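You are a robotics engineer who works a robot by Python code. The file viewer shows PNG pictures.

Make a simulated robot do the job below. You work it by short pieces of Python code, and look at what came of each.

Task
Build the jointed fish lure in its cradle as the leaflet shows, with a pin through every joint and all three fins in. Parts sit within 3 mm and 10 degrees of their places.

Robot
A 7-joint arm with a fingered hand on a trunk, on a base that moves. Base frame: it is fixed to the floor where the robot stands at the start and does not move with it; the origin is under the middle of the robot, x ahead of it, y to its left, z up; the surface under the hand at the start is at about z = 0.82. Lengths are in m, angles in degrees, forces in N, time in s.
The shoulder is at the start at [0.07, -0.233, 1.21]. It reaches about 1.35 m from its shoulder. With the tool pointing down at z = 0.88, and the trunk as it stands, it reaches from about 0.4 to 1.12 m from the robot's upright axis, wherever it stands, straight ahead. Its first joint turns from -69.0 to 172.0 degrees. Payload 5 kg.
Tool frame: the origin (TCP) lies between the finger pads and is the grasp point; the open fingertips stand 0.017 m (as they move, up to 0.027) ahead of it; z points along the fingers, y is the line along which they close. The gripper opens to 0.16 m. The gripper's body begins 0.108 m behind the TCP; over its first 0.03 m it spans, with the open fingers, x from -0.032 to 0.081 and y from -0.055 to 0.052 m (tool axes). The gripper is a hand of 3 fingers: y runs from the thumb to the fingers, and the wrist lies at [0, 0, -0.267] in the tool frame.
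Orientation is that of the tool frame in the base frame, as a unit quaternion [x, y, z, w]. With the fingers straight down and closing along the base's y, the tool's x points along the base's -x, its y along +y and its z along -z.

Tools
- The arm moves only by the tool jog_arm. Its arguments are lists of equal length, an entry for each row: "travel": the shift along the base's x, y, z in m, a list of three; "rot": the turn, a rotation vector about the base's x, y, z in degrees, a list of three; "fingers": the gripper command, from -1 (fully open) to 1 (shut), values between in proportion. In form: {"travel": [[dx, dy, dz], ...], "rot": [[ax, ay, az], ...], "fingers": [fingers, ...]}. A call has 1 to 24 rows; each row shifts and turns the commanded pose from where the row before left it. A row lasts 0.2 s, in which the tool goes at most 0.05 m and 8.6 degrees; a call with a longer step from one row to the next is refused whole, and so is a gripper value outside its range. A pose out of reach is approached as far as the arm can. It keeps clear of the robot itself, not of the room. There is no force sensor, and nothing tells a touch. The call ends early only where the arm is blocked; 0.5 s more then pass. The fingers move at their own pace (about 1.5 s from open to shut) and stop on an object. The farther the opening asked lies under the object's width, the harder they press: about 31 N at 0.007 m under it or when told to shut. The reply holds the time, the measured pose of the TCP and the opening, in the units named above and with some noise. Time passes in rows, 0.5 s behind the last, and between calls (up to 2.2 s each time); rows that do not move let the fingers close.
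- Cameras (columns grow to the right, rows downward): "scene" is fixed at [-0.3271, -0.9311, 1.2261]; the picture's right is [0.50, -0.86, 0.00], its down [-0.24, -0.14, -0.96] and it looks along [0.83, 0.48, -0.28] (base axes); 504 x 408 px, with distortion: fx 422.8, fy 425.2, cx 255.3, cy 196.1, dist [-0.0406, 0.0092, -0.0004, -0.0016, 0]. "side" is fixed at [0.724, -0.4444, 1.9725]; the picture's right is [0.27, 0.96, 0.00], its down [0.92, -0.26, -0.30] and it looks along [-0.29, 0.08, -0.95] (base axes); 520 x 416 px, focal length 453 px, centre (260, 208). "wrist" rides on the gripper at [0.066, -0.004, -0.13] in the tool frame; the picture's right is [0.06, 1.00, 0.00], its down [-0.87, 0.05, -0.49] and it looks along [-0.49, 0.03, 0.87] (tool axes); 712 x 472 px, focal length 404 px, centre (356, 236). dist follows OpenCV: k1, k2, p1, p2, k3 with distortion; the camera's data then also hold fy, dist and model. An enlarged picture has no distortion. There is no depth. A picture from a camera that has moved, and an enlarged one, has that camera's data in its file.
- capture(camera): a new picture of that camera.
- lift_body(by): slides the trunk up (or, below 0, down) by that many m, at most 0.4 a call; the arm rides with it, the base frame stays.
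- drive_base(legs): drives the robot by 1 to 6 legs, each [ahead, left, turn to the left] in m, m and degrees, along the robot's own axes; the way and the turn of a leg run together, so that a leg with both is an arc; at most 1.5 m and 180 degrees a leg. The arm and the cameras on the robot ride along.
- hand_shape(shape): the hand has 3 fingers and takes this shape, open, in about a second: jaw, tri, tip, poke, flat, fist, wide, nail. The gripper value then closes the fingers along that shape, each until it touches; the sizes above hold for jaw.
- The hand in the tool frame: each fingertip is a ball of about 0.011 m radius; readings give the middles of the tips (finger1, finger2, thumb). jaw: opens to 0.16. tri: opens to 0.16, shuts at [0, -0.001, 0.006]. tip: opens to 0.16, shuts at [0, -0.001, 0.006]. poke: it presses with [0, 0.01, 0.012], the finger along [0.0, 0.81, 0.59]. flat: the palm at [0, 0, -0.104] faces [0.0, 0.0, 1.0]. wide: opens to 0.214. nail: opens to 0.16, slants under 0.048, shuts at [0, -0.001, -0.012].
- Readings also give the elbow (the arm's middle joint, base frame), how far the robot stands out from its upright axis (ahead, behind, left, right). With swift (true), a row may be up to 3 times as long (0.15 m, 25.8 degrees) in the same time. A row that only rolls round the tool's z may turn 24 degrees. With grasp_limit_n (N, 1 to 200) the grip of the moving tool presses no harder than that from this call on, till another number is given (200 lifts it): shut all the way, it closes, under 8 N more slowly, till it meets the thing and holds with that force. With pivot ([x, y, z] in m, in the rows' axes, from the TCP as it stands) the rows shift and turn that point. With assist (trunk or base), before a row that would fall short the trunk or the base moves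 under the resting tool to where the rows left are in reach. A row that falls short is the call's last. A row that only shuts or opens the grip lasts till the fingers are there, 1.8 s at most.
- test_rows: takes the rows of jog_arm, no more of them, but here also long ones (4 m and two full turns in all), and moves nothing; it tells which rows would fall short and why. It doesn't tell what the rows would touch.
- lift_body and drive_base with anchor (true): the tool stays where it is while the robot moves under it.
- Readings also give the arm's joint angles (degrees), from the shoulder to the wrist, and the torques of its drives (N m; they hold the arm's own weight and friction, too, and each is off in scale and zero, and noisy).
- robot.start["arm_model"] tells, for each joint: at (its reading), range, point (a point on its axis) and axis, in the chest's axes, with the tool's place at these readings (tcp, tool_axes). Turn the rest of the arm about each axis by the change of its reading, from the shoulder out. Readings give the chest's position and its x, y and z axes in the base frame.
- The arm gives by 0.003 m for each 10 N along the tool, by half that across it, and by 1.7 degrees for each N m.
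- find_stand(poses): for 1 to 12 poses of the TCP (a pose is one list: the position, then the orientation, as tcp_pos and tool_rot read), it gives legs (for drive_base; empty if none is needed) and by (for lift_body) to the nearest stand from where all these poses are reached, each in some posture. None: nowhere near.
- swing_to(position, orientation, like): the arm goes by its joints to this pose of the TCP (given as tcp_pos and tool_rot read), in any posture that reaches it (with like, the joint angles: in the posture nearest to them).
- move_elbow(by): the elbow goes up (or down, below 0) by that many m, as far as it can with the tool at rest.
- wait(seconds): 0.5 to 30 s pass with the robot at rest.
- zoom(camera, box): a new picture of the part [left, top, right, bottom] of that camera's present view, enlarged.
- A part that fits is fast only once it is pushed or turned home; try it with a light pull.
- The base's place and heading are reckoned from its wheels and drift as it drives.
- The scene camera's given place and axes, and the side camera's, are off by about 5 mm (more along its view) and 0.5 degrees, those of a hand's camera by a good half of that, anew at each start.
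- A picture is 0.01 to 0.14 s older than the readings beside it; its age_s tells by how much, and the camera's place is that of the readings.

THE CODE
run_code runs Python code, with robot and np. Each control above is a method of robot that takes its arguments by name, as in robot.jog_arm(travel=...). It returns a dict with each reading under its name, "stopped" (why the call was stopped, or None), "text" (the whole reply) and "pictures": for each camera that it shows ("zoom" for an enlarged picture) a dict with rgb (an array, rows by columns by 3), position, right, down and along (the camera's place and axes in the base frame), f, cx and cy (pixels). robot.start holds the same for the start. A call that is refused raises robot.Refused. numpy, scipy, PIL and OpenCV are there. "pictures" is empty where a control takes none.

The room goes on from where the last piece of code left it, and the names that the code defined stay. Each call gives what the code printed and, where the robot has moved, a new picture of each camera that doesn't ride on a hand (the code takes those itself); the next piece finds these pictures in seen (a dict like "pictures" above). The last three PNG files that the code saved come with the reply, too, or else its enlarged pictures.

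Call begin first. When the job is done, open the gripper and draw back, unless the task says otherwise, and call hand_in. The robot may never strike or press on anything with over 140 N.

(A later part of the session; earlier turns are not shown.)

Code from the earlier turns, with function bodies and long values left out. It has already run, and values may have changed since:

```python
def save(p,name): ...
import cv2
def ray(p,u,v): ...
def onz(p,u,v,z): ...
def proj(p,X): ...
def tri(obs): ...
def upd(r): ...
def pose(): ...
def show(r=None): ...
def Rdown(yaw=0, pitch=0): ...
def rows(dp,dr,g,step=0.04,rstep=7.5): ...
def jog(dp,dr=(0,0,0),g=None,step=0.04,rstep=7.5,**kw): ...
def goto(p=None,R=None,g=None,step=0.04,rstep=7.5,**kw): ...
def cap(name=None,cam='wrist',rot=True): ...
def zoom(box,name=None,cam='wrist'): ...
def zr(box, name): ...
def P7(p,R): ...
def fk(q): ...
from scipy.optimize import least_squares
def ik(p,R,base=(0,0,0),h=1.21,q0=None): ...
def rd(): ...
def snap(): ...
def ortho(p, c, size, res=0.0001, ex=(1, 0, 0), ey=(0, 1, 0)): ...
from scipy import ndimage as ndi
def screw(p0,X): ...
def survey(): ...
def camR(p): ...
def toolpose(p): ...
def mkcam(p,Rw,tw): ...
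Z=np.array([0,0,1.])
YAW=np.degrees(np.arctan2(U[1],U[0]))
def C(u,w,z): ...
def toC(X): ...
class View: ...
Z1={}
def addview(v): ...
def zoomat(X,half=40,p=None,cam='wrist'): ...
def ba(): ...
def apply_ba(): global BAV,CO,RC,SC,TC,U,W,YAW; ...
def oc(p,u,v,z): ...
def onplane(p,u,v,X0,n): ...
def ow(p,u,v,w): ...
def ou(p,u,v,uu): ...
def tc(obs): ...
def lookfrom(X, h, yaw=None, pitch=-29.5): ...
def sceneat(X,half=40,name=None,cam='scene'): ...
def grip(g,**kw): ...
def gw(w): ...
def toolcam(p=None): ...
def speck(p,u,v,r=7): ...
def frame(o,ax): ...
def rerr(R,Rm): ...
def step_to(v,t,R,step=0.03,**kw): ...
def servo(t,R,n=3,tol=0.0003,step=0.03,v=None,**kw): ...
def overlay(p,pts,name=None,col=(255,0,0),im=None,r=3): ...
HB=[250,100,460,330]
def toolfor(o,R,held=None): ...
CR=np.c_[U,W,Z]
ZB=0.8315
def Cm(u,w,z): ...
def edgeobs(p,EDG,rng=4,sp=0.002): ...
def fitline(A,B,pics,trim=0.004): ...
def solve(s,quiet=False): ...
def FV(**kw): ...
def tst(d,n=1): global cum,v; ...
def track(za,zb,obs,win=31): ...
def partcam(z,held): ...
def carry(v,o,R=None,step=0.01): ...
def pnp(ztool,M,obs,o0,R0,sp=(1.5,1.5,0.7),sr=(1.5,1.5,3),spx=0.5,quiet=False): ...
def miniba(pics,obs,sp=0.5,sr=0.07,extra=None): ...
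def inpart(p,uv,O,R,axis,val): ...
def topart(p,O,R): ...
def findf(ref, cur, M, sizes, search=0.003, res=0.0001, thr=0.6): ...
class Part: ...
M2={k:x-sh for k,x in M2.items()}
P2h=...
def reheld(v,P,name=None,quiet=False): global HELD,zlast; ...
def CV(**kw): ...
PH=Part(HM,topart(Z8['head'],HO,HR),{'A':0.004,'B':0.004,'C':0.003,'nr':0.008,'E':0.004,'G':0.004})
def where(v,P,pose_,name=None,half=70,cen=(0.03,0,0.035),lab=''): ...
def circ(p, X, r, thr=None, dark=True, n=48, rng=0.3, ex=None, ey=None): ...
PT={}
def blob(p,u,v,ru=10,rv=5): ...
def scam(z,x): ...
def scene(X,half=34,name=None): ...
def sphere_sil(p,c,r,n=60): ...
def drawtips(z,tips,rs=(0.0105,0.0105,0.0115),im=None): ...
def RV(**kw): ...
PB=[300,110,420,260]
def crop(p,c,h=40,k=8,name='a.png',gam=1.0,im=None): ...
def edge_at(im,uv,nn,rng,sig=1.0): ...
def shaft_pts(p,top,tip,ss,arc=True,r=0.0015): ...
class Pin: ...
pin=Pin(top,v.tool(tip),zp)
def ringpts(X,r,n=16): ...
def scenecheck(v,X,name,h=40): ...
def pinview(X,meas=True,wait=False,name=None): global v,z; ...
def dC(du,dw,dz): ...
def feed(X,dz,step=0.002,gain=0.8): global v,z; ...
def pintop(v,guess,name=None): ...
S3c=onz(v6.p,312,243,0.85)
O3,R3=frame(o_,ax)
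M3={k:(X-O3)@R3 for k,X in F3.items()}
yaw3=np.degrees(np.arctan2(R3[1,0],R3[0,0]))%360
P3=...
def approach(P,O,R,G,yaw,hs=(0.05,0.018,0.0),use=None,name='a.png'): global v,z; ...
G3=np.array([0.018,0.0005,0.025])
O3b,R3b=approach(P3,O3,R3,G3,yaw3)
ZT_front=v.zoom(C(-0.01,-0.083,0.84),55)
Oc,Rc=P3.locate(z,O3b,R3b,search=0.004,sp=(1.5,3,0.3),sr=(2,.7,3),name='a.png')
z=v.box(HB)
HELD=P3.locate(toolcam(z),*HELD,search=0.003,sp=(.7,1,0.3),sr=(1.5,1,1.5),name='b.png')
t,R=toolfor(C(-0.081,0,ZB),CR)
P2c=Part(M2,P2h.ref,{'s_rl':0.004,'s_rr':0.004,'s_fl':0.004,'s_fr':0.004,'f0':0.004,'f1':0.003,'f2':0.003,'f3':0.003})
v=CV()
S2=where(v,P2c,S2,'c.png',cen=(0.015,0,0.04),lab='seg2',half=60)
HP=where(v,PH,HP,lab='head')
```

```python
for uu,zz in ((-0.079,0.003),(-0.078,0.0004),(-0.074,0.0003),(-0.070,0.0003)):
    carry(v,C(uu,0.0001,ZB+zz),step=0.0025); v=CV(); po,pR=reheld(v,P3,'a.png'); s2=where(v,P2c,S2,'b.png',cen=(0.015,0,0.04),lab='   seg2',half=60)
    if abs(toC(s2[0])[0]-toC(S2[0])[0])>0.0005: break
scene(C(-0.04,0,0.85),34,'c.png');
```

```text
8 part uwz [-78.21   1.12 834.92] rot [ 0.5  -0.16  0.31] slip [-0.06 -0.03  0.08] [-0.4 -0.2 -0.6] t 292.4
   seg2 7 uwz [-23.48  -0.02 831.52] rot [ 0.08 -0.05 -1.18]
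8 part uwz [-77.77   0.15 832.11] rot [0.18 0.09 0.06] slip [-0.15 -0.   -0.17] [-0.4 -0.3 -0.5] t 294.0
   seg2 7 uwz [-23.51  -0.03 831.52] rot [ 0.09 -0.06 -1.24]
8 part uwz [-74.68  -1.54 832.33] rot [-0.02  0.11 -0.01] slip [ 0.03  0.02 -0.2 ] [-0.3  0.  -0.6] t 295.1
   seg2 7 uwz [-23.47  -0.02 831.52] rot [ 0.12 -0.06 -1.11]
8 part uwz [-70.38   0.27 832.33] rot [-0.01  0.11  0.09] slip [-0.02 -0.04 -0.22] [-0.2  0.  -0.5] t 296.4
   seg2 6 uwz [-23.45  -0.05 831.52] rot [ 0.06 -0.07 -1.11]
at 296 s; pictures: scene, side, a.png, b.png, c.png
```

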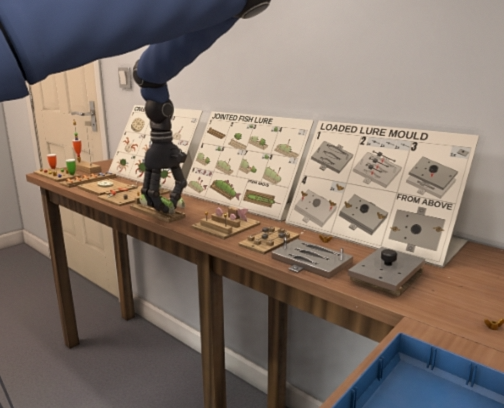

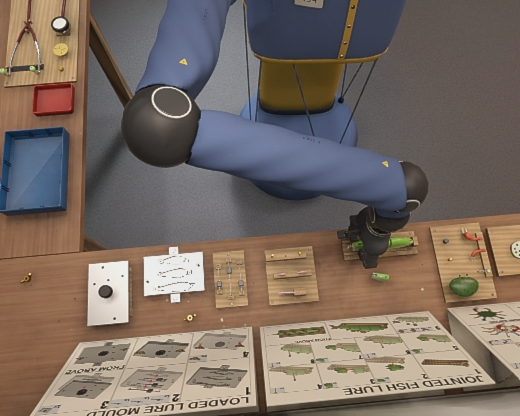

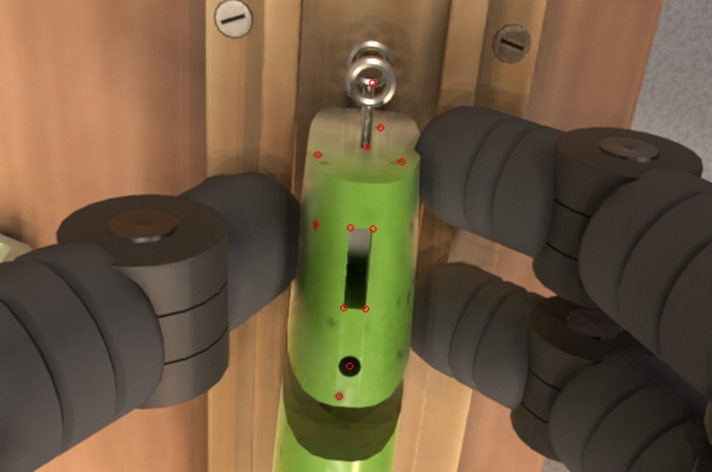

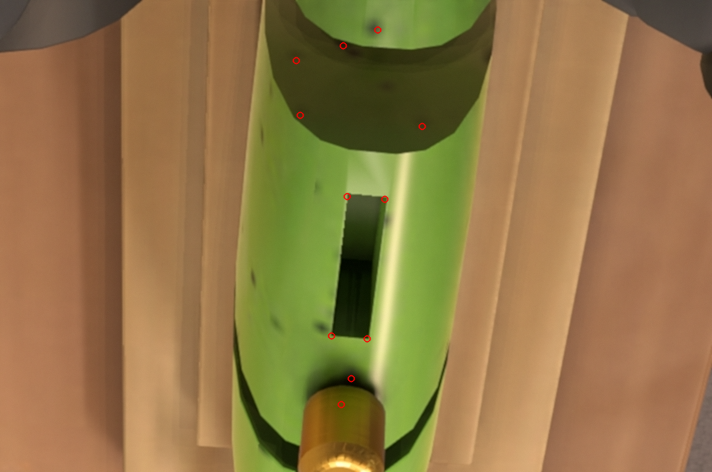

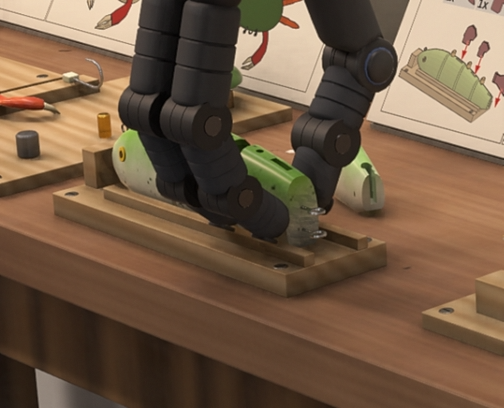

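```python
for uu in (-0.0665,-0.0632):
    carry(v,C(uu,0.0002,ZB+0.0008),step=0.002); v=CV(); po,pR=reheld(v,P3,'a.png'); s2=where(v,P2c,S2,'b.png',cen=(0.015,0,0.04),lab='   seg2',half=60)
S2=s2
ring=S2[0]+S2[1]@[-0.0109,0,0.025]; hole=po+pR@M3['hole']; print('ring',toC(ring)*1000,'hole',toC(hole)*1000)
```

```text
8 part uwz [-66.1   1.2 832.3] rot [0.04 0.17 0.07] slip [-0.03 -0.03 -0.18] [-0.2  0.1 -0.5] t 297.5
   seg2 5 uwz [-23.45  -0.01 831.52] rot [ 0.03 -0.06 -1.18]
8 part uwz [-63.28  -0.24 832.16] rot [0.   0.16 0.02] slip [ 0.    0.06 -0.39] [-0.2  0.1 -0.5] t 298.7
   seg2 4 uwz [-23.5   -0.13 831.51] rot [ 0.01 -0.05 -0.84]
ring [-34.4195   0.0208 856.5042] hole [-34.3327  -0.2265 873.6746]
at 299 s; pictures: scene, side, a.png, b.png
```

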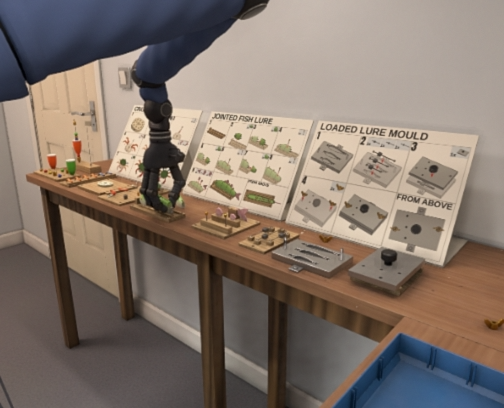

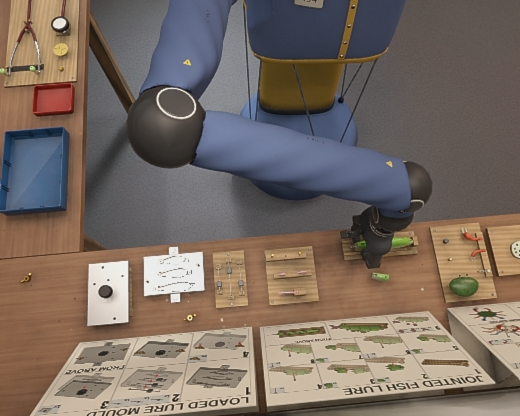

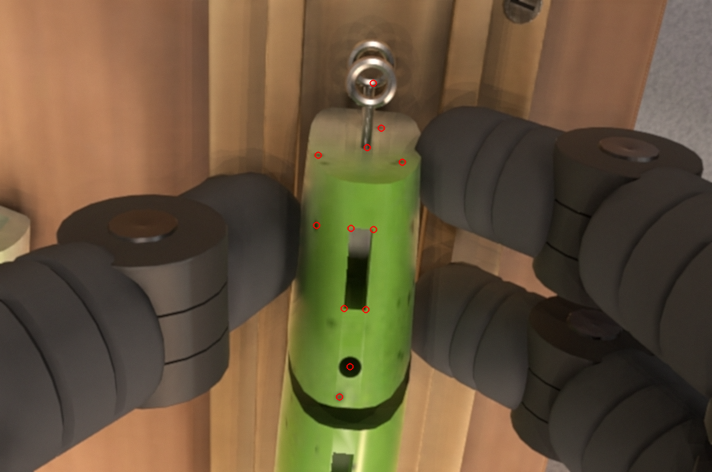

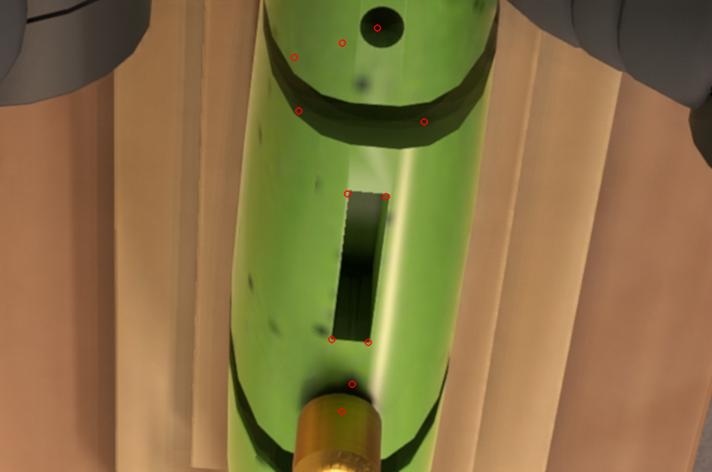

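```python
grip(gw(0.032)); v=CV(); po,pR=reheld(v,P3); S3=(po,pR)
jog([0,0,0.06],step=0.012)
hole=po+pR@M3['hole']
t,R=lookfrom(hole,0.19,pitch=-12)
goto(t,R); v=servo(t,R,n=2,tol=0.0008); vh2=v
zh2=v.zoom(hole,40,'a.png'); save(v.p,'b.png'); print(toC(v.p['position'])*1000)
crop(zh2,proj(zh2,hole),50,6,'c.png',0.5)
h2,r2=circ(zh2,hole,0.0019); print(toC(h2)*1000,r2*2000)
```

```text
10 part uwz [-62.93  -0.8  832.06] rot [0.12 0.24 0.73] slip [-0.26 -0.58 -1.12] [-0.1  0.1  0.2] t 300.6
err uwz [-0.26 -0.24 -0.78] rot [0.   0.28 0.22] ['c2', 'c4', 'k1']
err uwz [-0.68 -0.69  0.23] rot [-0.31  0.09  0.21] ['c2', 'c4', 'k1']
[ -33.831   -1.416 1063.977]
[-34.3148  -0.5479 873.5336] 3.7327290192414666
at 305 s; pictures: scene, side, a.png, b.png, c.png
```

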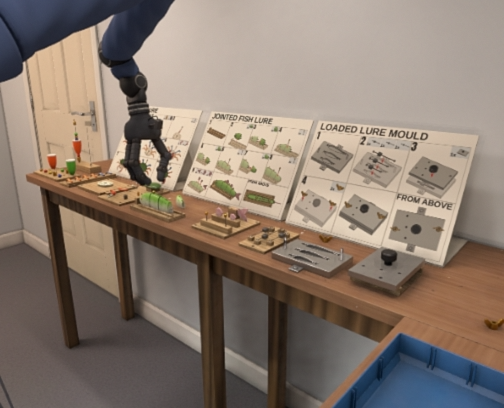

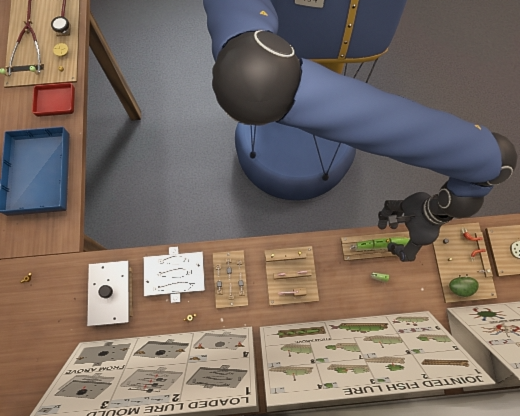

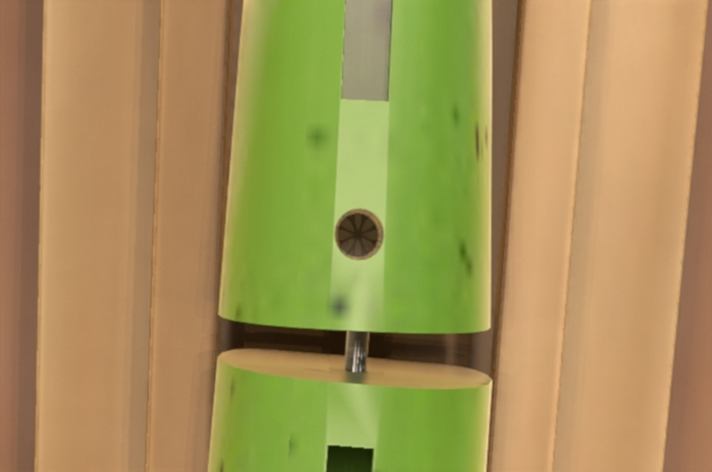

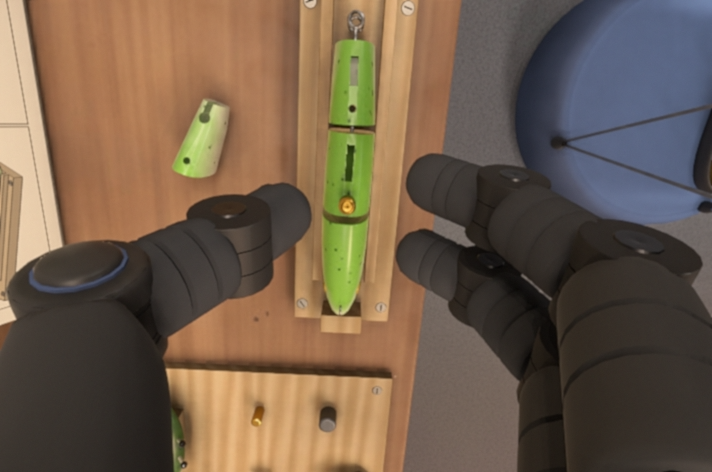

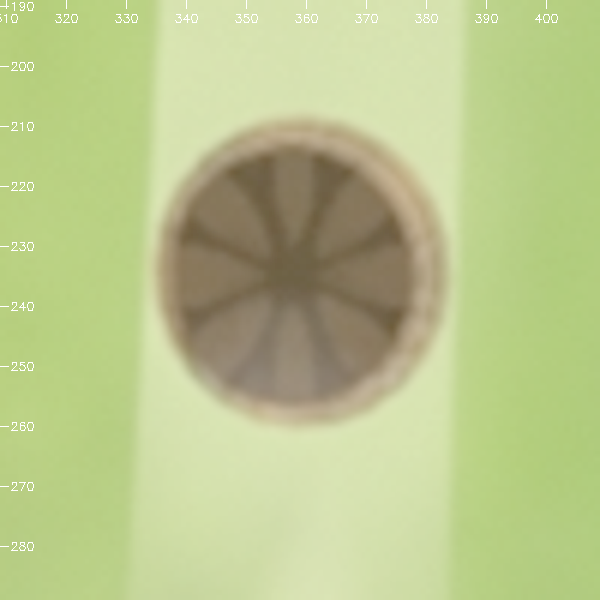

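```python
a=Z1['pins']
jog([0,0,0.06]); goto(C(-0.2,-0.008,0.99),Rdown(YAW)); upd(robot.hand_shape(shape='tip')); grip(gw(0.016),grasp_limit_n=5)
goto(C(-0.262,-0.008,0.925),Rdown(YAW)); v=RV(); ZM=v.zoom(PT['M'],40,'a.png'); ZS=v.zoom(PT['S'],40,'b.png')
print(proj(ZM,PT['M']),proj(ZS,PT['S']))
crop(a,(140,305),30,10,'c.png')
```

```text
[361.7167 236.4227] [363.6691 238.687 ]
at 314 s; pictures: scene, side, a.png, b.png, c.png
```

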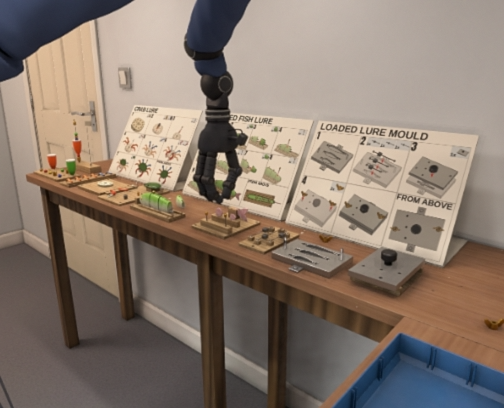

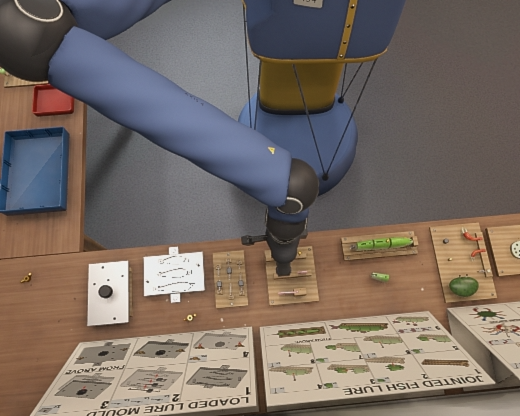

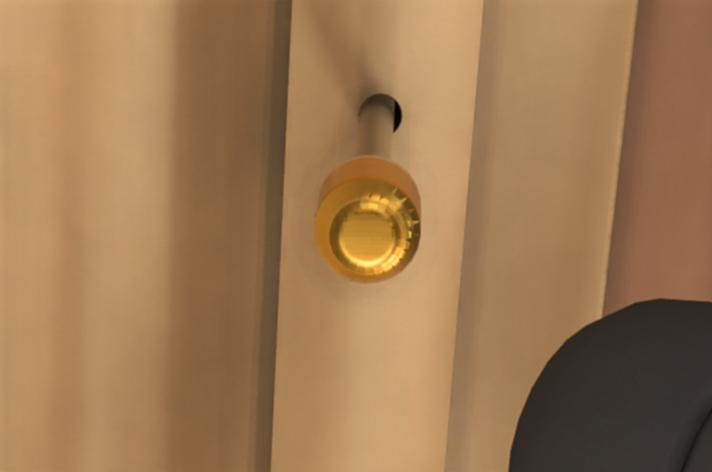

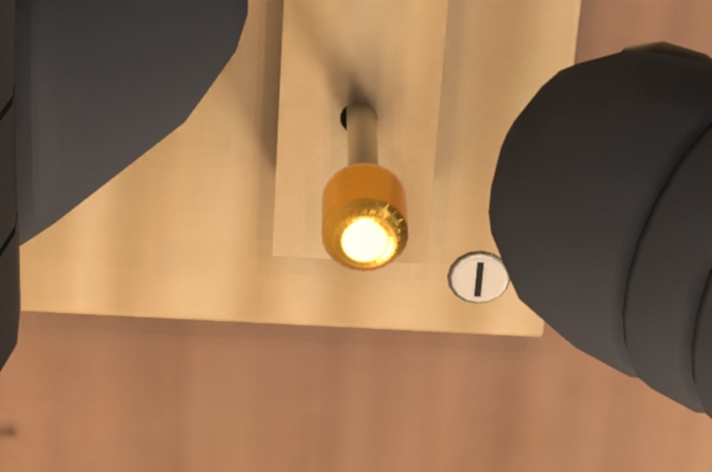

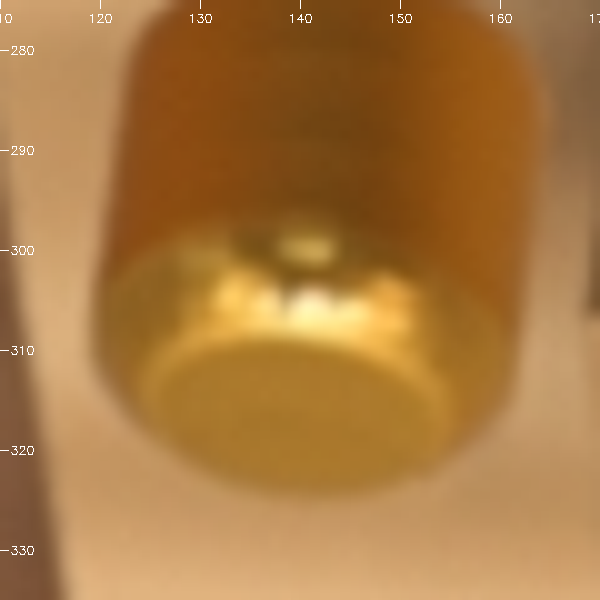

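```python
PT['M']=tc([(a,139.7,316),(ZM,367,236)]);PT['S']=tc([(a,507.5,290.7),(ZS,366,241)])
PG=np.array([0.0078,0.0008,-0.0002]); RU=['c1','c3','r1','r2']
def pinpick(T):
    global v,z
    R=Rdown(YAW); t=T-R.apply(PG)
    v=servo(t+[0,0,0.014],R,n=1,step=0.012,use=RU)
    v=servo(t,R,n=4,tol=0.0006,step=0.004,v=v,use=RU)
    print('top in tool',v.tool(T)*1e3); z=v.box(HB); overlay(z,[T],'a.png')
    return v.tool(T)
tp=pinpick(PT['M'])
if np.linalg.norm(tp-PG)<0.0012:
    grip(1.0,grasp_limit_n=5); v=RV(); zp0=v.box(PB); ztop=v.tool(PT['M'])[2]; show()
    jog([0,0,0.035],step=0.005); v=RV(); zp=v.box(PB,'b.png'); show()
    zs=scene(v.world(PG)-[0,0,0.025],34); crop(zs,proj(zs,v.world(PG)-[0,0,0.035]),40,8,'c.png',0.8)
```

```text
[-278.37   -9.16  876.96] [array([-0.2, -0.1]), array([-0.2,  0.5])]
[-210.18   -7.17  868.  ] [array([-0.5, -0.4]), array([-0.4,  1.3])]
err uwz [-0.12  1.79 -0.36] rot [-0.16 -0.04 -0.01] ['c1', 'c3', 'r1', 'r2']
err uwz [ 0.94 -0.78 -0.27] rot [-0.17 -0.07 -0.01] ['c1', 'c3', 'r1', 'r2']
err uwz [-0.83 -0.78 -0.08] rot [ 0.39 -0.12 -0.03] ['c1', 'c3', 'r1', 'r2']
err uwz [ 0.18  0.55 -0.05] rot [ 0.04  0.07 -0.01] ['c1', 'c3', 'r1', 'r2']
top in tool [ 7.9844  0.2467 -0.2549]
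t 321.4 tcp [0.5184, -0.34, 0.8769] x [-0.1776 -0.9841  0.0003] z [-0.0028  0.0003 -1.    ] w 0.0 tips [[0.0143, 0.0118, 0.0066], [-0.0152, 0.0085, 0.0044], [-0.001, -0.0094, 0.0044]] q [118.5, 28.7, -126.3, 113.8, -60.7, 14.1, -13.6]
t 323.8 tcp [0.5194, -0.3409, 0.9125] x [-0.1776 -0.9841  0.0003] z [-0.0028  0.0003 -1.    ] w 0.0 tips [[0.0143, 0.0118, 0.0066], [-0.0144, 0.0068, 0.0056], [-0.001, -0.0094, 0.0044]] q [121.1, 29.1, -125.4, 114.0, -62.1, 16.9, -13.7]
at 324 s; pictures: scene, side, a.png, b.png, c.png
```

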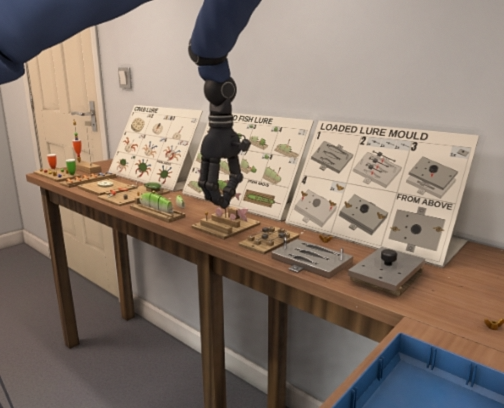

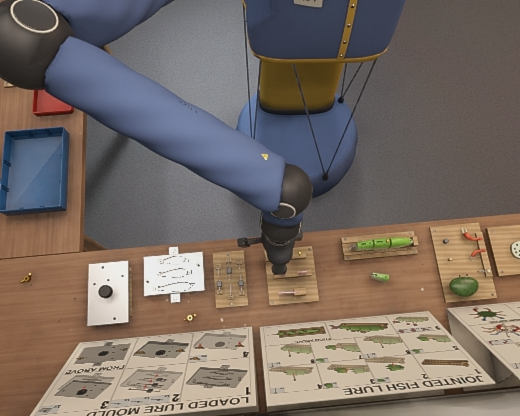

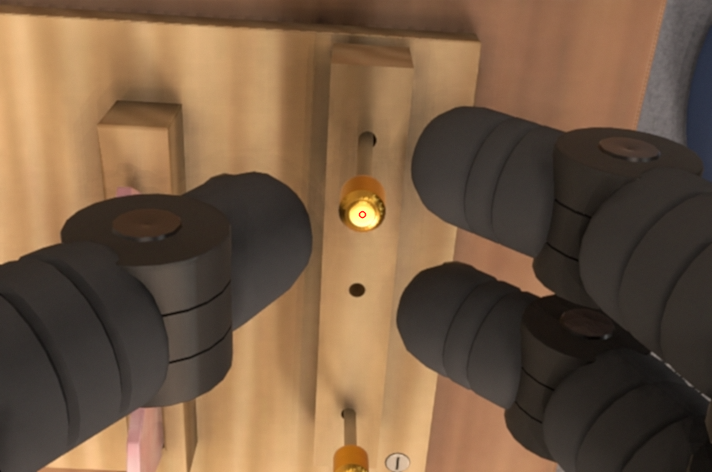

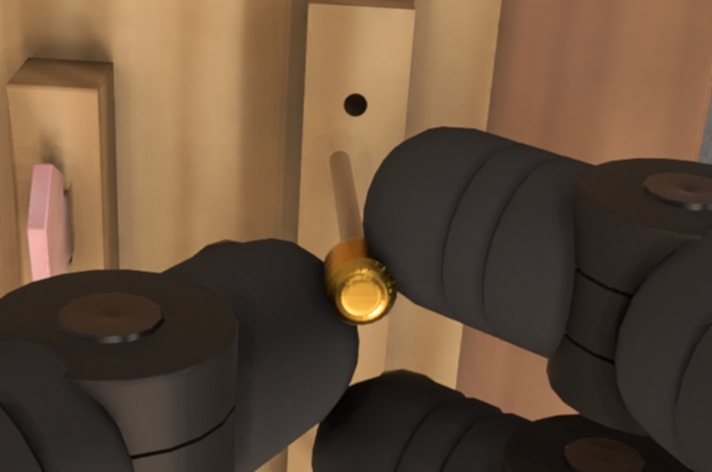

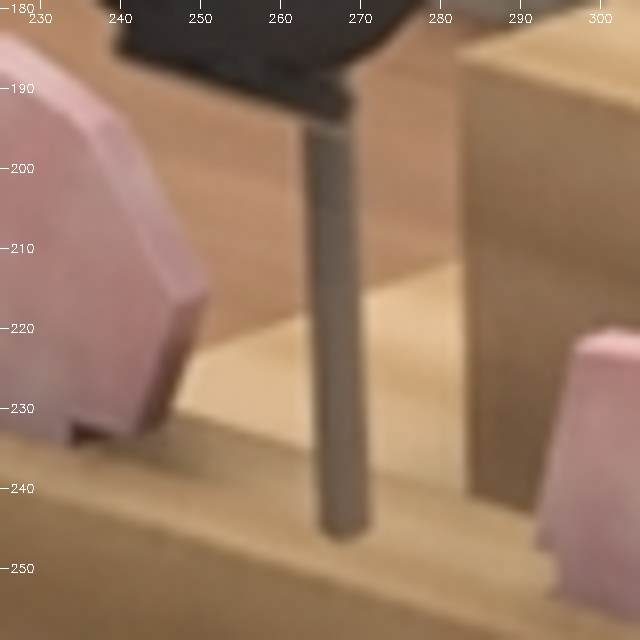

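```python
def edges_all(im,uv,nn,rng,sig=0.9):
    s=np.arange(-rng-2,rng+2.01,0.25); t=np.array([-nn[1],nn[0]])
    G=(uv+s[None,:,None]*nn+np.arange(-1,2)[:,None,None]*t-0.5).astype('float32')
    pr=cv2.remap(im,G[...,0],G[...,1],cv2.INTER_CUBIC).mean(0)
    g=np.linalg.norm(ndi.gaussian_filter1d(pr,sig*4,order=1,axis=0),axis=1)*4
    return [(s[i]+0.125*(g[i-1]-g[i+1])/(g[i-1]-2*g[i]+g[i+1]),g[i]) for i in range(8,len(g)-8) if g[i]>g[i-1] and g[i]>=g[i+1] and g[i]>2.5]
def measure(s,z,name=None,ss=np.arange(1,16,1)*1e-3,arc=True,hole=None):
    p=toolcam(z); o=track(s.ref,z,{'t':s.uv0},win=45)
    if 't' in o: s.top=onplane(p,*o['t'],[0,0,s.z0],Z)
    im=z['rgb'].astype('float32'); rim=proj(z,ringpts(hole,0.00187,90)) if hole is not None else None
    def tipof(x):
        t=s.tip+np.array([x[0],x[1],0])*1e-3; t[2]=s.top[2]+np.sqrt(s.L**2-((t-s.top)[:2]**2).sum()); return t
    x=np.zeros(2)
    for rng in(7,3,2):
        P,N=shaft_pts(p,s.top,tipof(x),ss,arc); uv=proj(p,P); nn=proj(p,P+N*1e-4)-uv; nn/=np.linalg.norm(nn,axis=1)[:,None]
        T=[];I=[]
        for i in range(len(P)):
            E=edges_all(im,uv[i],nn[i],rng)
            if rim is not None: E=[e for e in E if np.linalg.norm(rim-(uv[i]+e[0]*nn[i]),axis=1).min()>1.8]
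            if E: e=max(E,key=lambda e:e[1]); T.append(uv[i]+e[0]*nn[i]);I.append(i)
        f=lambda x:np.r_[((proj(p,shaft_pts(p,s.top,tipof(x),ss,arc)[0][I])-np.array(T))*nn[I]).sum(1),x*0.3]
        r=least_squares(f,x,loss='cauchy',f_scale=0.5);x=r.x
    s.tip=tipof(x); s.q=(len(I),sum(i>=2*len(ss) for i in I),round(float(np.median(np.abs(r.fun))),2))
Pin.measure=measure
def pinview(X,meas=True,wait=True,name=None):
    global v,z
    v=CV(wait=wait); z=v.box(PB)
    if meas: pin.measure(z,hole=X)
    e=pin.report(v,X)
    if name: pin.draw(z,name,ringpts(X,0.00187))
    return e
tip,e=tri([(zp,340,161),(zs,268,245.7)]);top=onplane(toolcam(zp),362,296,[0,0,ztop],Z)
print(v.tool(tip)*1000,e,top*1000,np.linalg.norm(v.tool(tip)-top))
pin=Pin(top,v.tool(tip),zp); pin.measure(zp); print(pin.tip*1e3,pin.q)
jog([0,0,0.045],step=0.02)
t,R=pin.pose_for(h2+[0,0,0.03]); goto(t,R,step=0.03); pinview(h2)
t,R=pin.pose_for(h2+[0,0,0.008]); step_to(v,t,R,step=0.008); e=pinview(h2)
jog(dC(*(np.array([0,0,0.004])-e)),step=0.003); e=pinview(h2,name='a.png'); save(z,'b.png'); zs=scenecheck(v,h2,'c.png')
```

```text
[ 6.9379 -0.9378 47.1388] [array([0., 0.]), array([0., 0.])] [ 8.3097  1.5135 -0.3564] 0.047578251985304666
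[ 6.8894 -0.9672 47.136 ] (43, 13, 0.4)
tip-hole uwz [-0.4   1.57 30.59] lean(u,w) [ 0.1 -0.4] top [ 8.58  1.06 -0.36] tip [ 7.27 -1.01 47.16] q (43, 13, 0.35) t 327.7
tip-hole uwz [ 0.01 -0.35  7.51] lean(u,w) [ 0.1 -0.3] top [ 8.58  1.06 -0.36] tip [ 7.3  -1.02 47.16] q (38, 9, 0.42) t 329.1
tip-hole uwz [ 0.32 -0.18  3.84] lean(u,w) [ 0.2 -0.4] top [ 8.58  1.07 -0.36] tip [ 7.29 -1.01 47.16] q (41, 12, 0.24) t 330.3
at 330 s; pictures: scene, side, a.png, b.png, c.png
```

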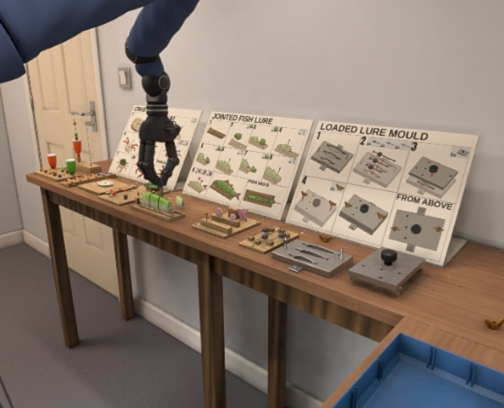

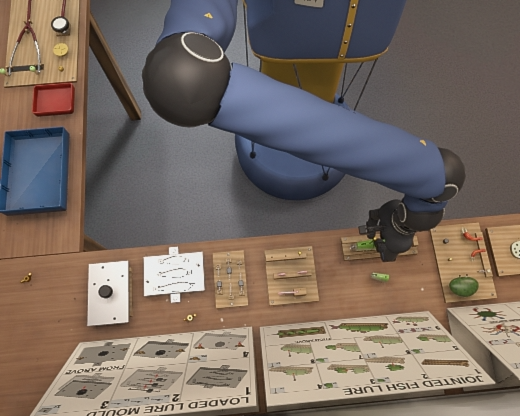

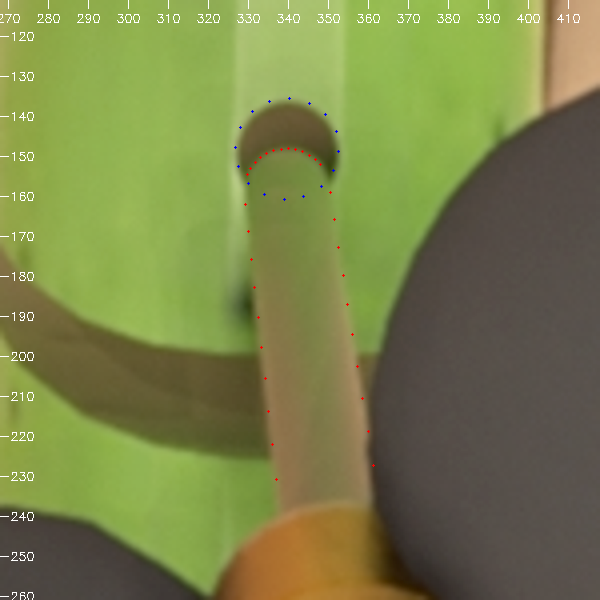

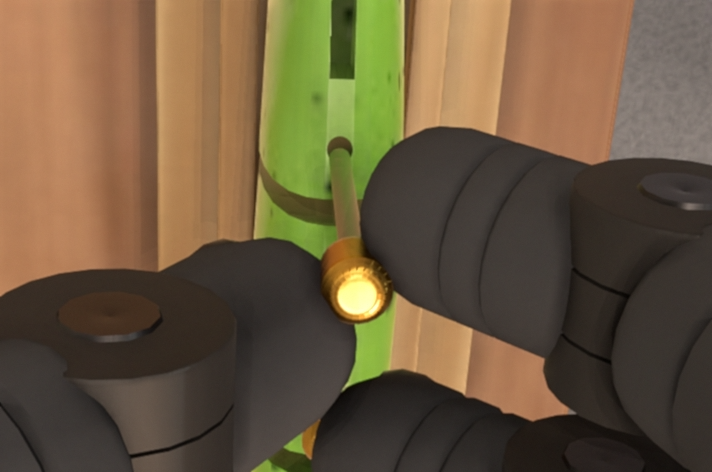

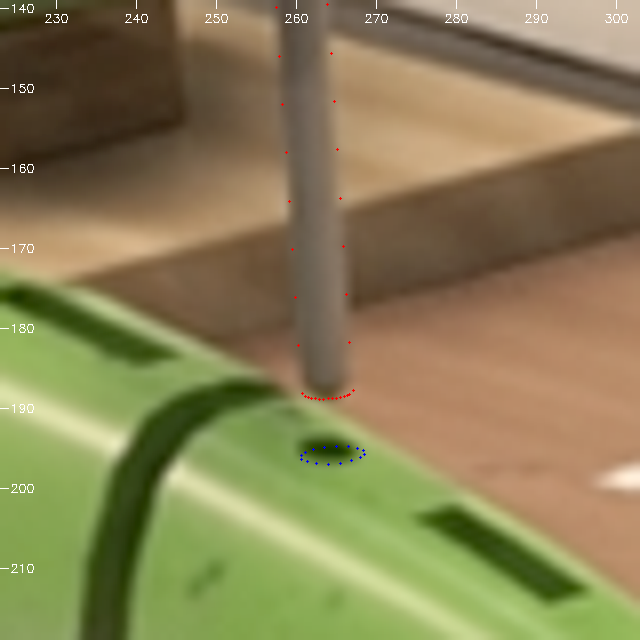

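```python
def enter(X,e,off=np.zeros(3)):
    for i in range(7):
        d=np.array([0,0,0.0016])+off-e
        if np.hypot(*d[:2])<0.00035 and abs(d[2])<0.001: break
        jog(dC(*(d*0.75)),step=0.002); e=pinview(X)
    pin.draw(z,'a.png',ringpts(X,0.00187))
    if np.hypot(*d[:2])<0.0005:
        jog(dC(d[0]*0.6,d[1]*0.6,-e[2]-0.0025),step=0.001); e=pinview(X,meas=False,name='b.png')
        print('slip',np.array(track(pin.ref,z,{'t':pin.uv0},win=45)['t'])-proj(toolcam(z),pin.top)); scenecheck(v,X,'c.png')
    return e
e=enter(h2,e,np.array([0.0001,0.00005,0]))
```

```text
tip-hole uwz [ 0.38 -0.26  1.89] lean(u,w) [ 0.1 -0.4] top [ 8.58  1.05 -0.36] tip [ 7.27 -0.98 47.16] q (39, 12, 0.35) t 331.5
tip-hole uwz [ 0.37 -0.27  1.9 ] lean(u,w) [ 0.1 -0.4] top [ 8.6   1.05 -0.36] tip [ 7.27 -0.98 47.16] q (39, 12, 0.25) t 332.3
tip-hole uwz [-0.4   0.08  1.86] lean(u,w) [-0.  -0.4] top [ 8.59  1.05 -0.36] tip [ 7.16 -1.03 47.16] q (38, 12, 0.41) t 333.2
tip-hole uwz [-0.03  0.45  1.67] lean(u,w) [ 0.1 -0.4] top [ 8.58  1.07 -0.36] tip [ 7.24 -1.03 47.16] q (39, 11, 0.22) t 334.2
tip-hole uwz [ 0.36 -0.53  1.54] lean(u,w) [ 0.1 -0.4] top [ 8.6   1.05 -0.36] tip [ 7.27 -0.99 47.16] q (36, 9, 0.09) t 335.1
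tip-hole uwz [ 0.38 -0.55  1.55] lean(u,w) [ 0.1 -0.4] top [ 8.57  1.06 -0.36] tip [ 7.26 -0.99 47.16] q (37, 9, 0.11) t 335.9
tip-hole uwz [-0.11  0.29  1.37] lean(u,w) [ 0.1 -0.4] top [ 8.58  1.05 -0.36] tip [ 7.22 -1.03 47.16] q (39, 13, 0.34) t 336.8
at 337 s; pictures: scene, side, a.png
```

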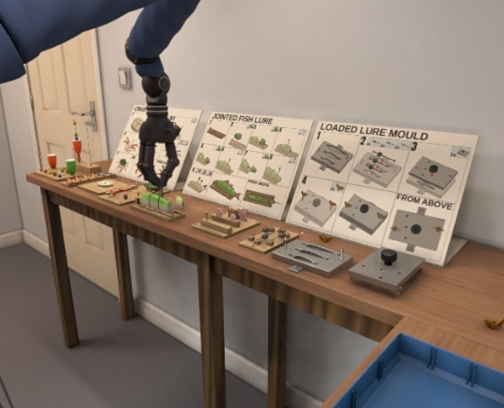

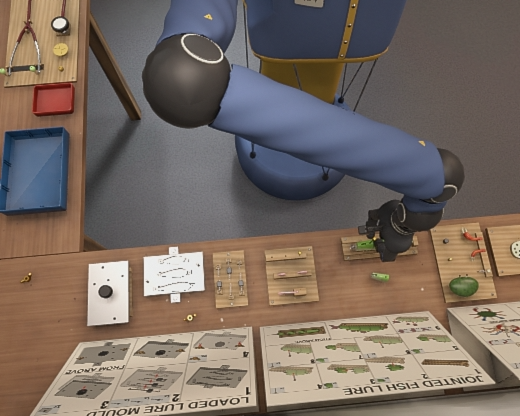

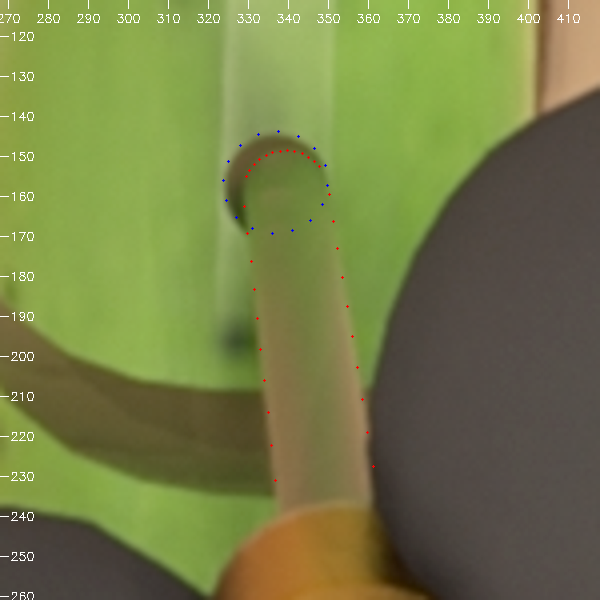

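```python
X=h2
jog(dC(0.0001,-0.0001,-0.004),step=0.001); e=pinview(X,meas=False,name='b.png')
print('slip',np.array(track(pin.ref,z,{'t':pin.uv0},win=45)['t'])-proj(toolcam(z),pin.top)); scenecheck(v,X,'c.png');
```

```text
tip-hole uwz [ 0.13  0.91 -2.53] lean(u,w) [ 0.  -0.4] top [ 8.58  1.05 -0.36] tip [ 7.22 -1.03 47.16] q (39, 13, 0.34) t 338.8
slip [0.5085 0.0259]
at 339 s; pictures: scene, side, b.png, c.png
```

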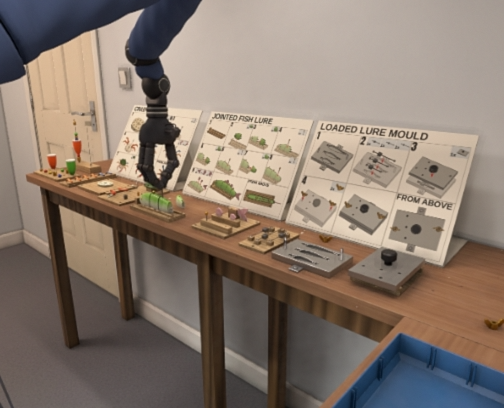

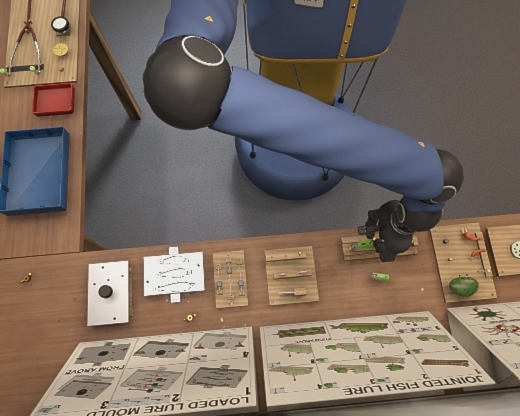

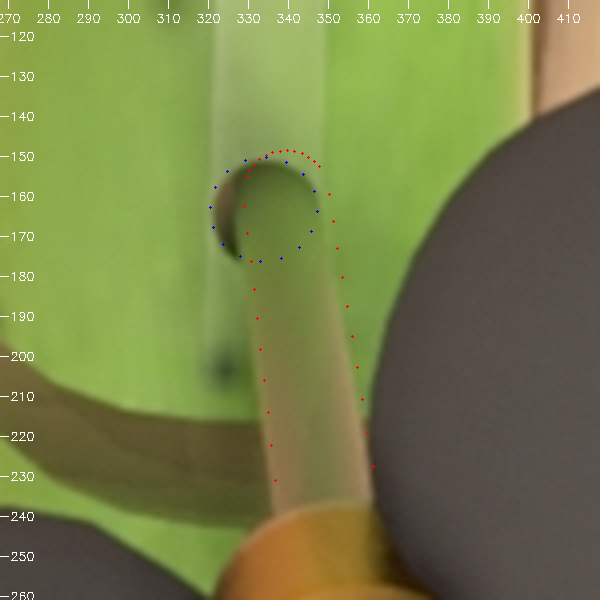

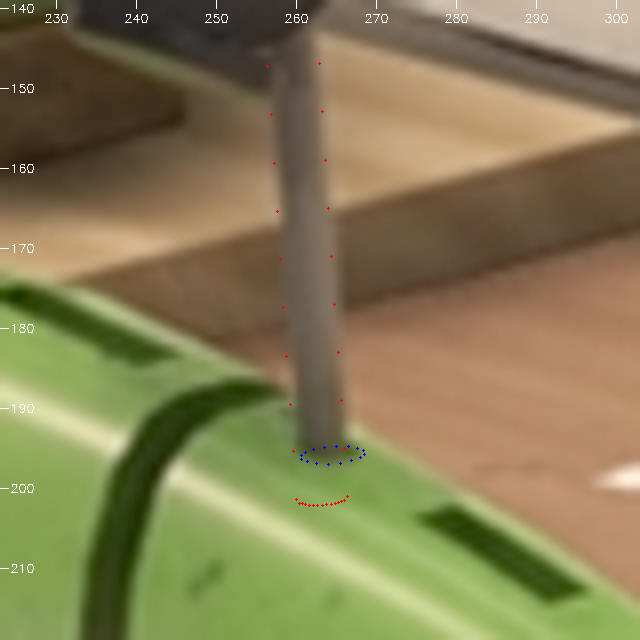

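```python
for i in range(6):
    e=toC(v.world(pin.top))-toC(h2); dz=min(0.006,e[2]-0.0240)
    if dz<0.001: break
    slip,e=feed(h2,dz)
    if slip is None or abs(slip[1])>5: break
scene(h2,34,'a.png')
if slip is not None and abs(slip[1])<5:
    grip(gw(0.014)); rd(); jog([0,0,0.025],step=0.008); v=CV(); z=v.zoom(h2,45); zs=scene(h2,34,'b.png'); crop(zs,proj(zs,h2+[0,0,0.005]),30,10,'c.png',0.8); print(proj(zs,h2),proj(zs,h2+[0,0,0.008]))
```

```text
top-hole [-1.12 -0.2  39.06] depth 8.5 slip px [-0.1 -0.9]
top-hole [-0.04  0.4  33.39] depth 14.2 slip px [ 0.1 -0.2]
top-hole [ 0.9   0.74 27.65] depth 19.9 slip px [0.7 0.5]
top-hole [ 1.07 -0.66 23.64] depth 23.9 slip px [-0.   0.4]
[264.5791 195.8754] [263.4631 179.9121]
at 346 s; pictures: scene, side, a.png, b.png, c.png
```

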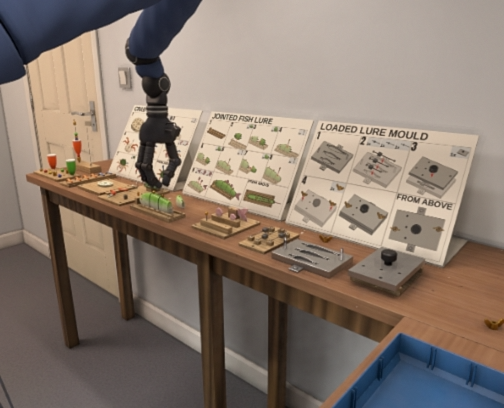

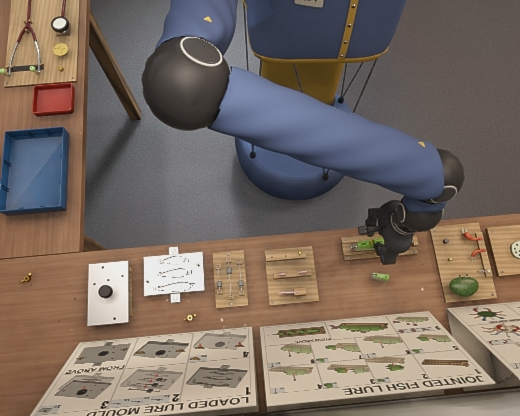

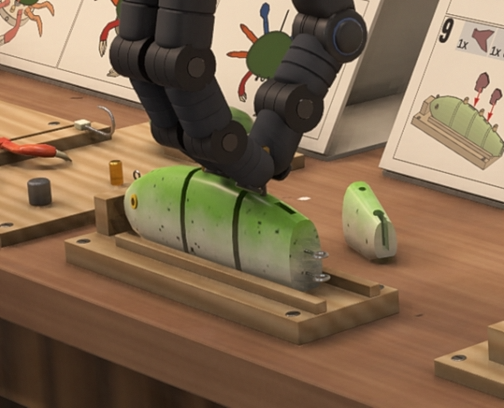

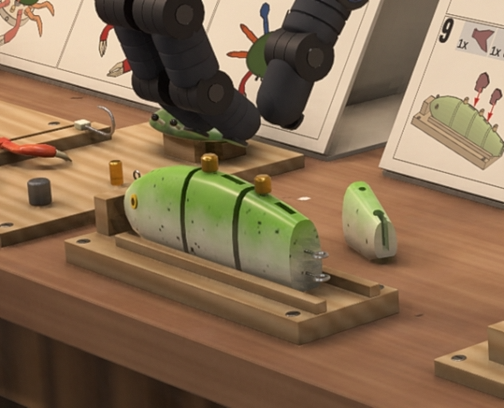

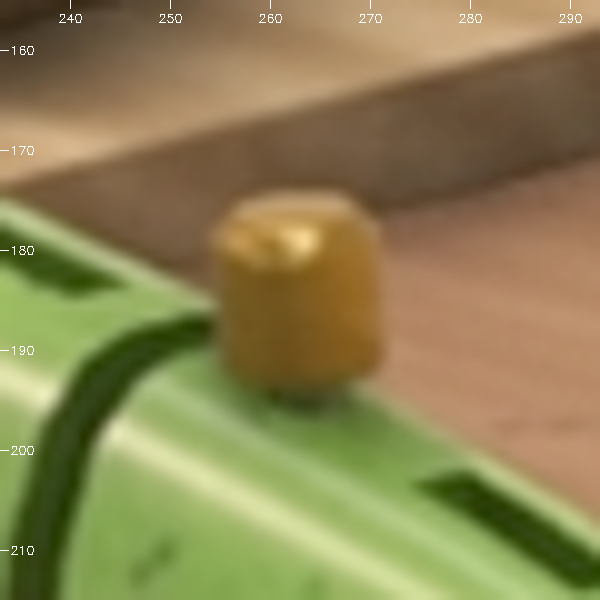

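```python
jog([0,0,0.08]); upd(robot.hand_shape(shape='jaw')); grip(gw(0.034),grasp_limit_n=7)
STc=C(-0.014,-0.0805,0.84); YT=YAW-19.6; axT=np.array([np.cos(np.radians(YT)),np.sin(np.radians(YT)),0])
goto(STc+[0,0,0.085],Rdown(YT)); va=View(); ZA=va.zoom(STc,55,'a.png')
goto(STc+[0,0,0.06]-axT*0.05,Rdown(YT)); vb=View(); ZBb=vb.zoom(STc,60,'b.png')
save(ZT_front,'c.png')
```

```text
view [] {'bl': 40, 'br': 51, 'rl': 39, 'rr': 2, 'kn': 56} corr [-0.61 -0.37 -0.68 -0.03 -0.02 -0.  ] sd [0.12 0.33 0.26] tcp(u,w,z) [-12.58 -82.28 925.61]
view ['c1', 'c3', 'c4'] {'bl': 42, 'br': 39, 'rl': 24, 'rr': 20, 'fl': 6, 'e1': 3, 'e2': 3, 'e3': 10, 'kn': 76} corr [-0.12 -0.39  0.51  0.    0.01  0.05] sd [0.06 0.04 0.14] tcp(u,w,z) [-63.8  -63.03 898.1 ]
at 353 s; pictures: scene, side, a.png, b.png, c.png
```

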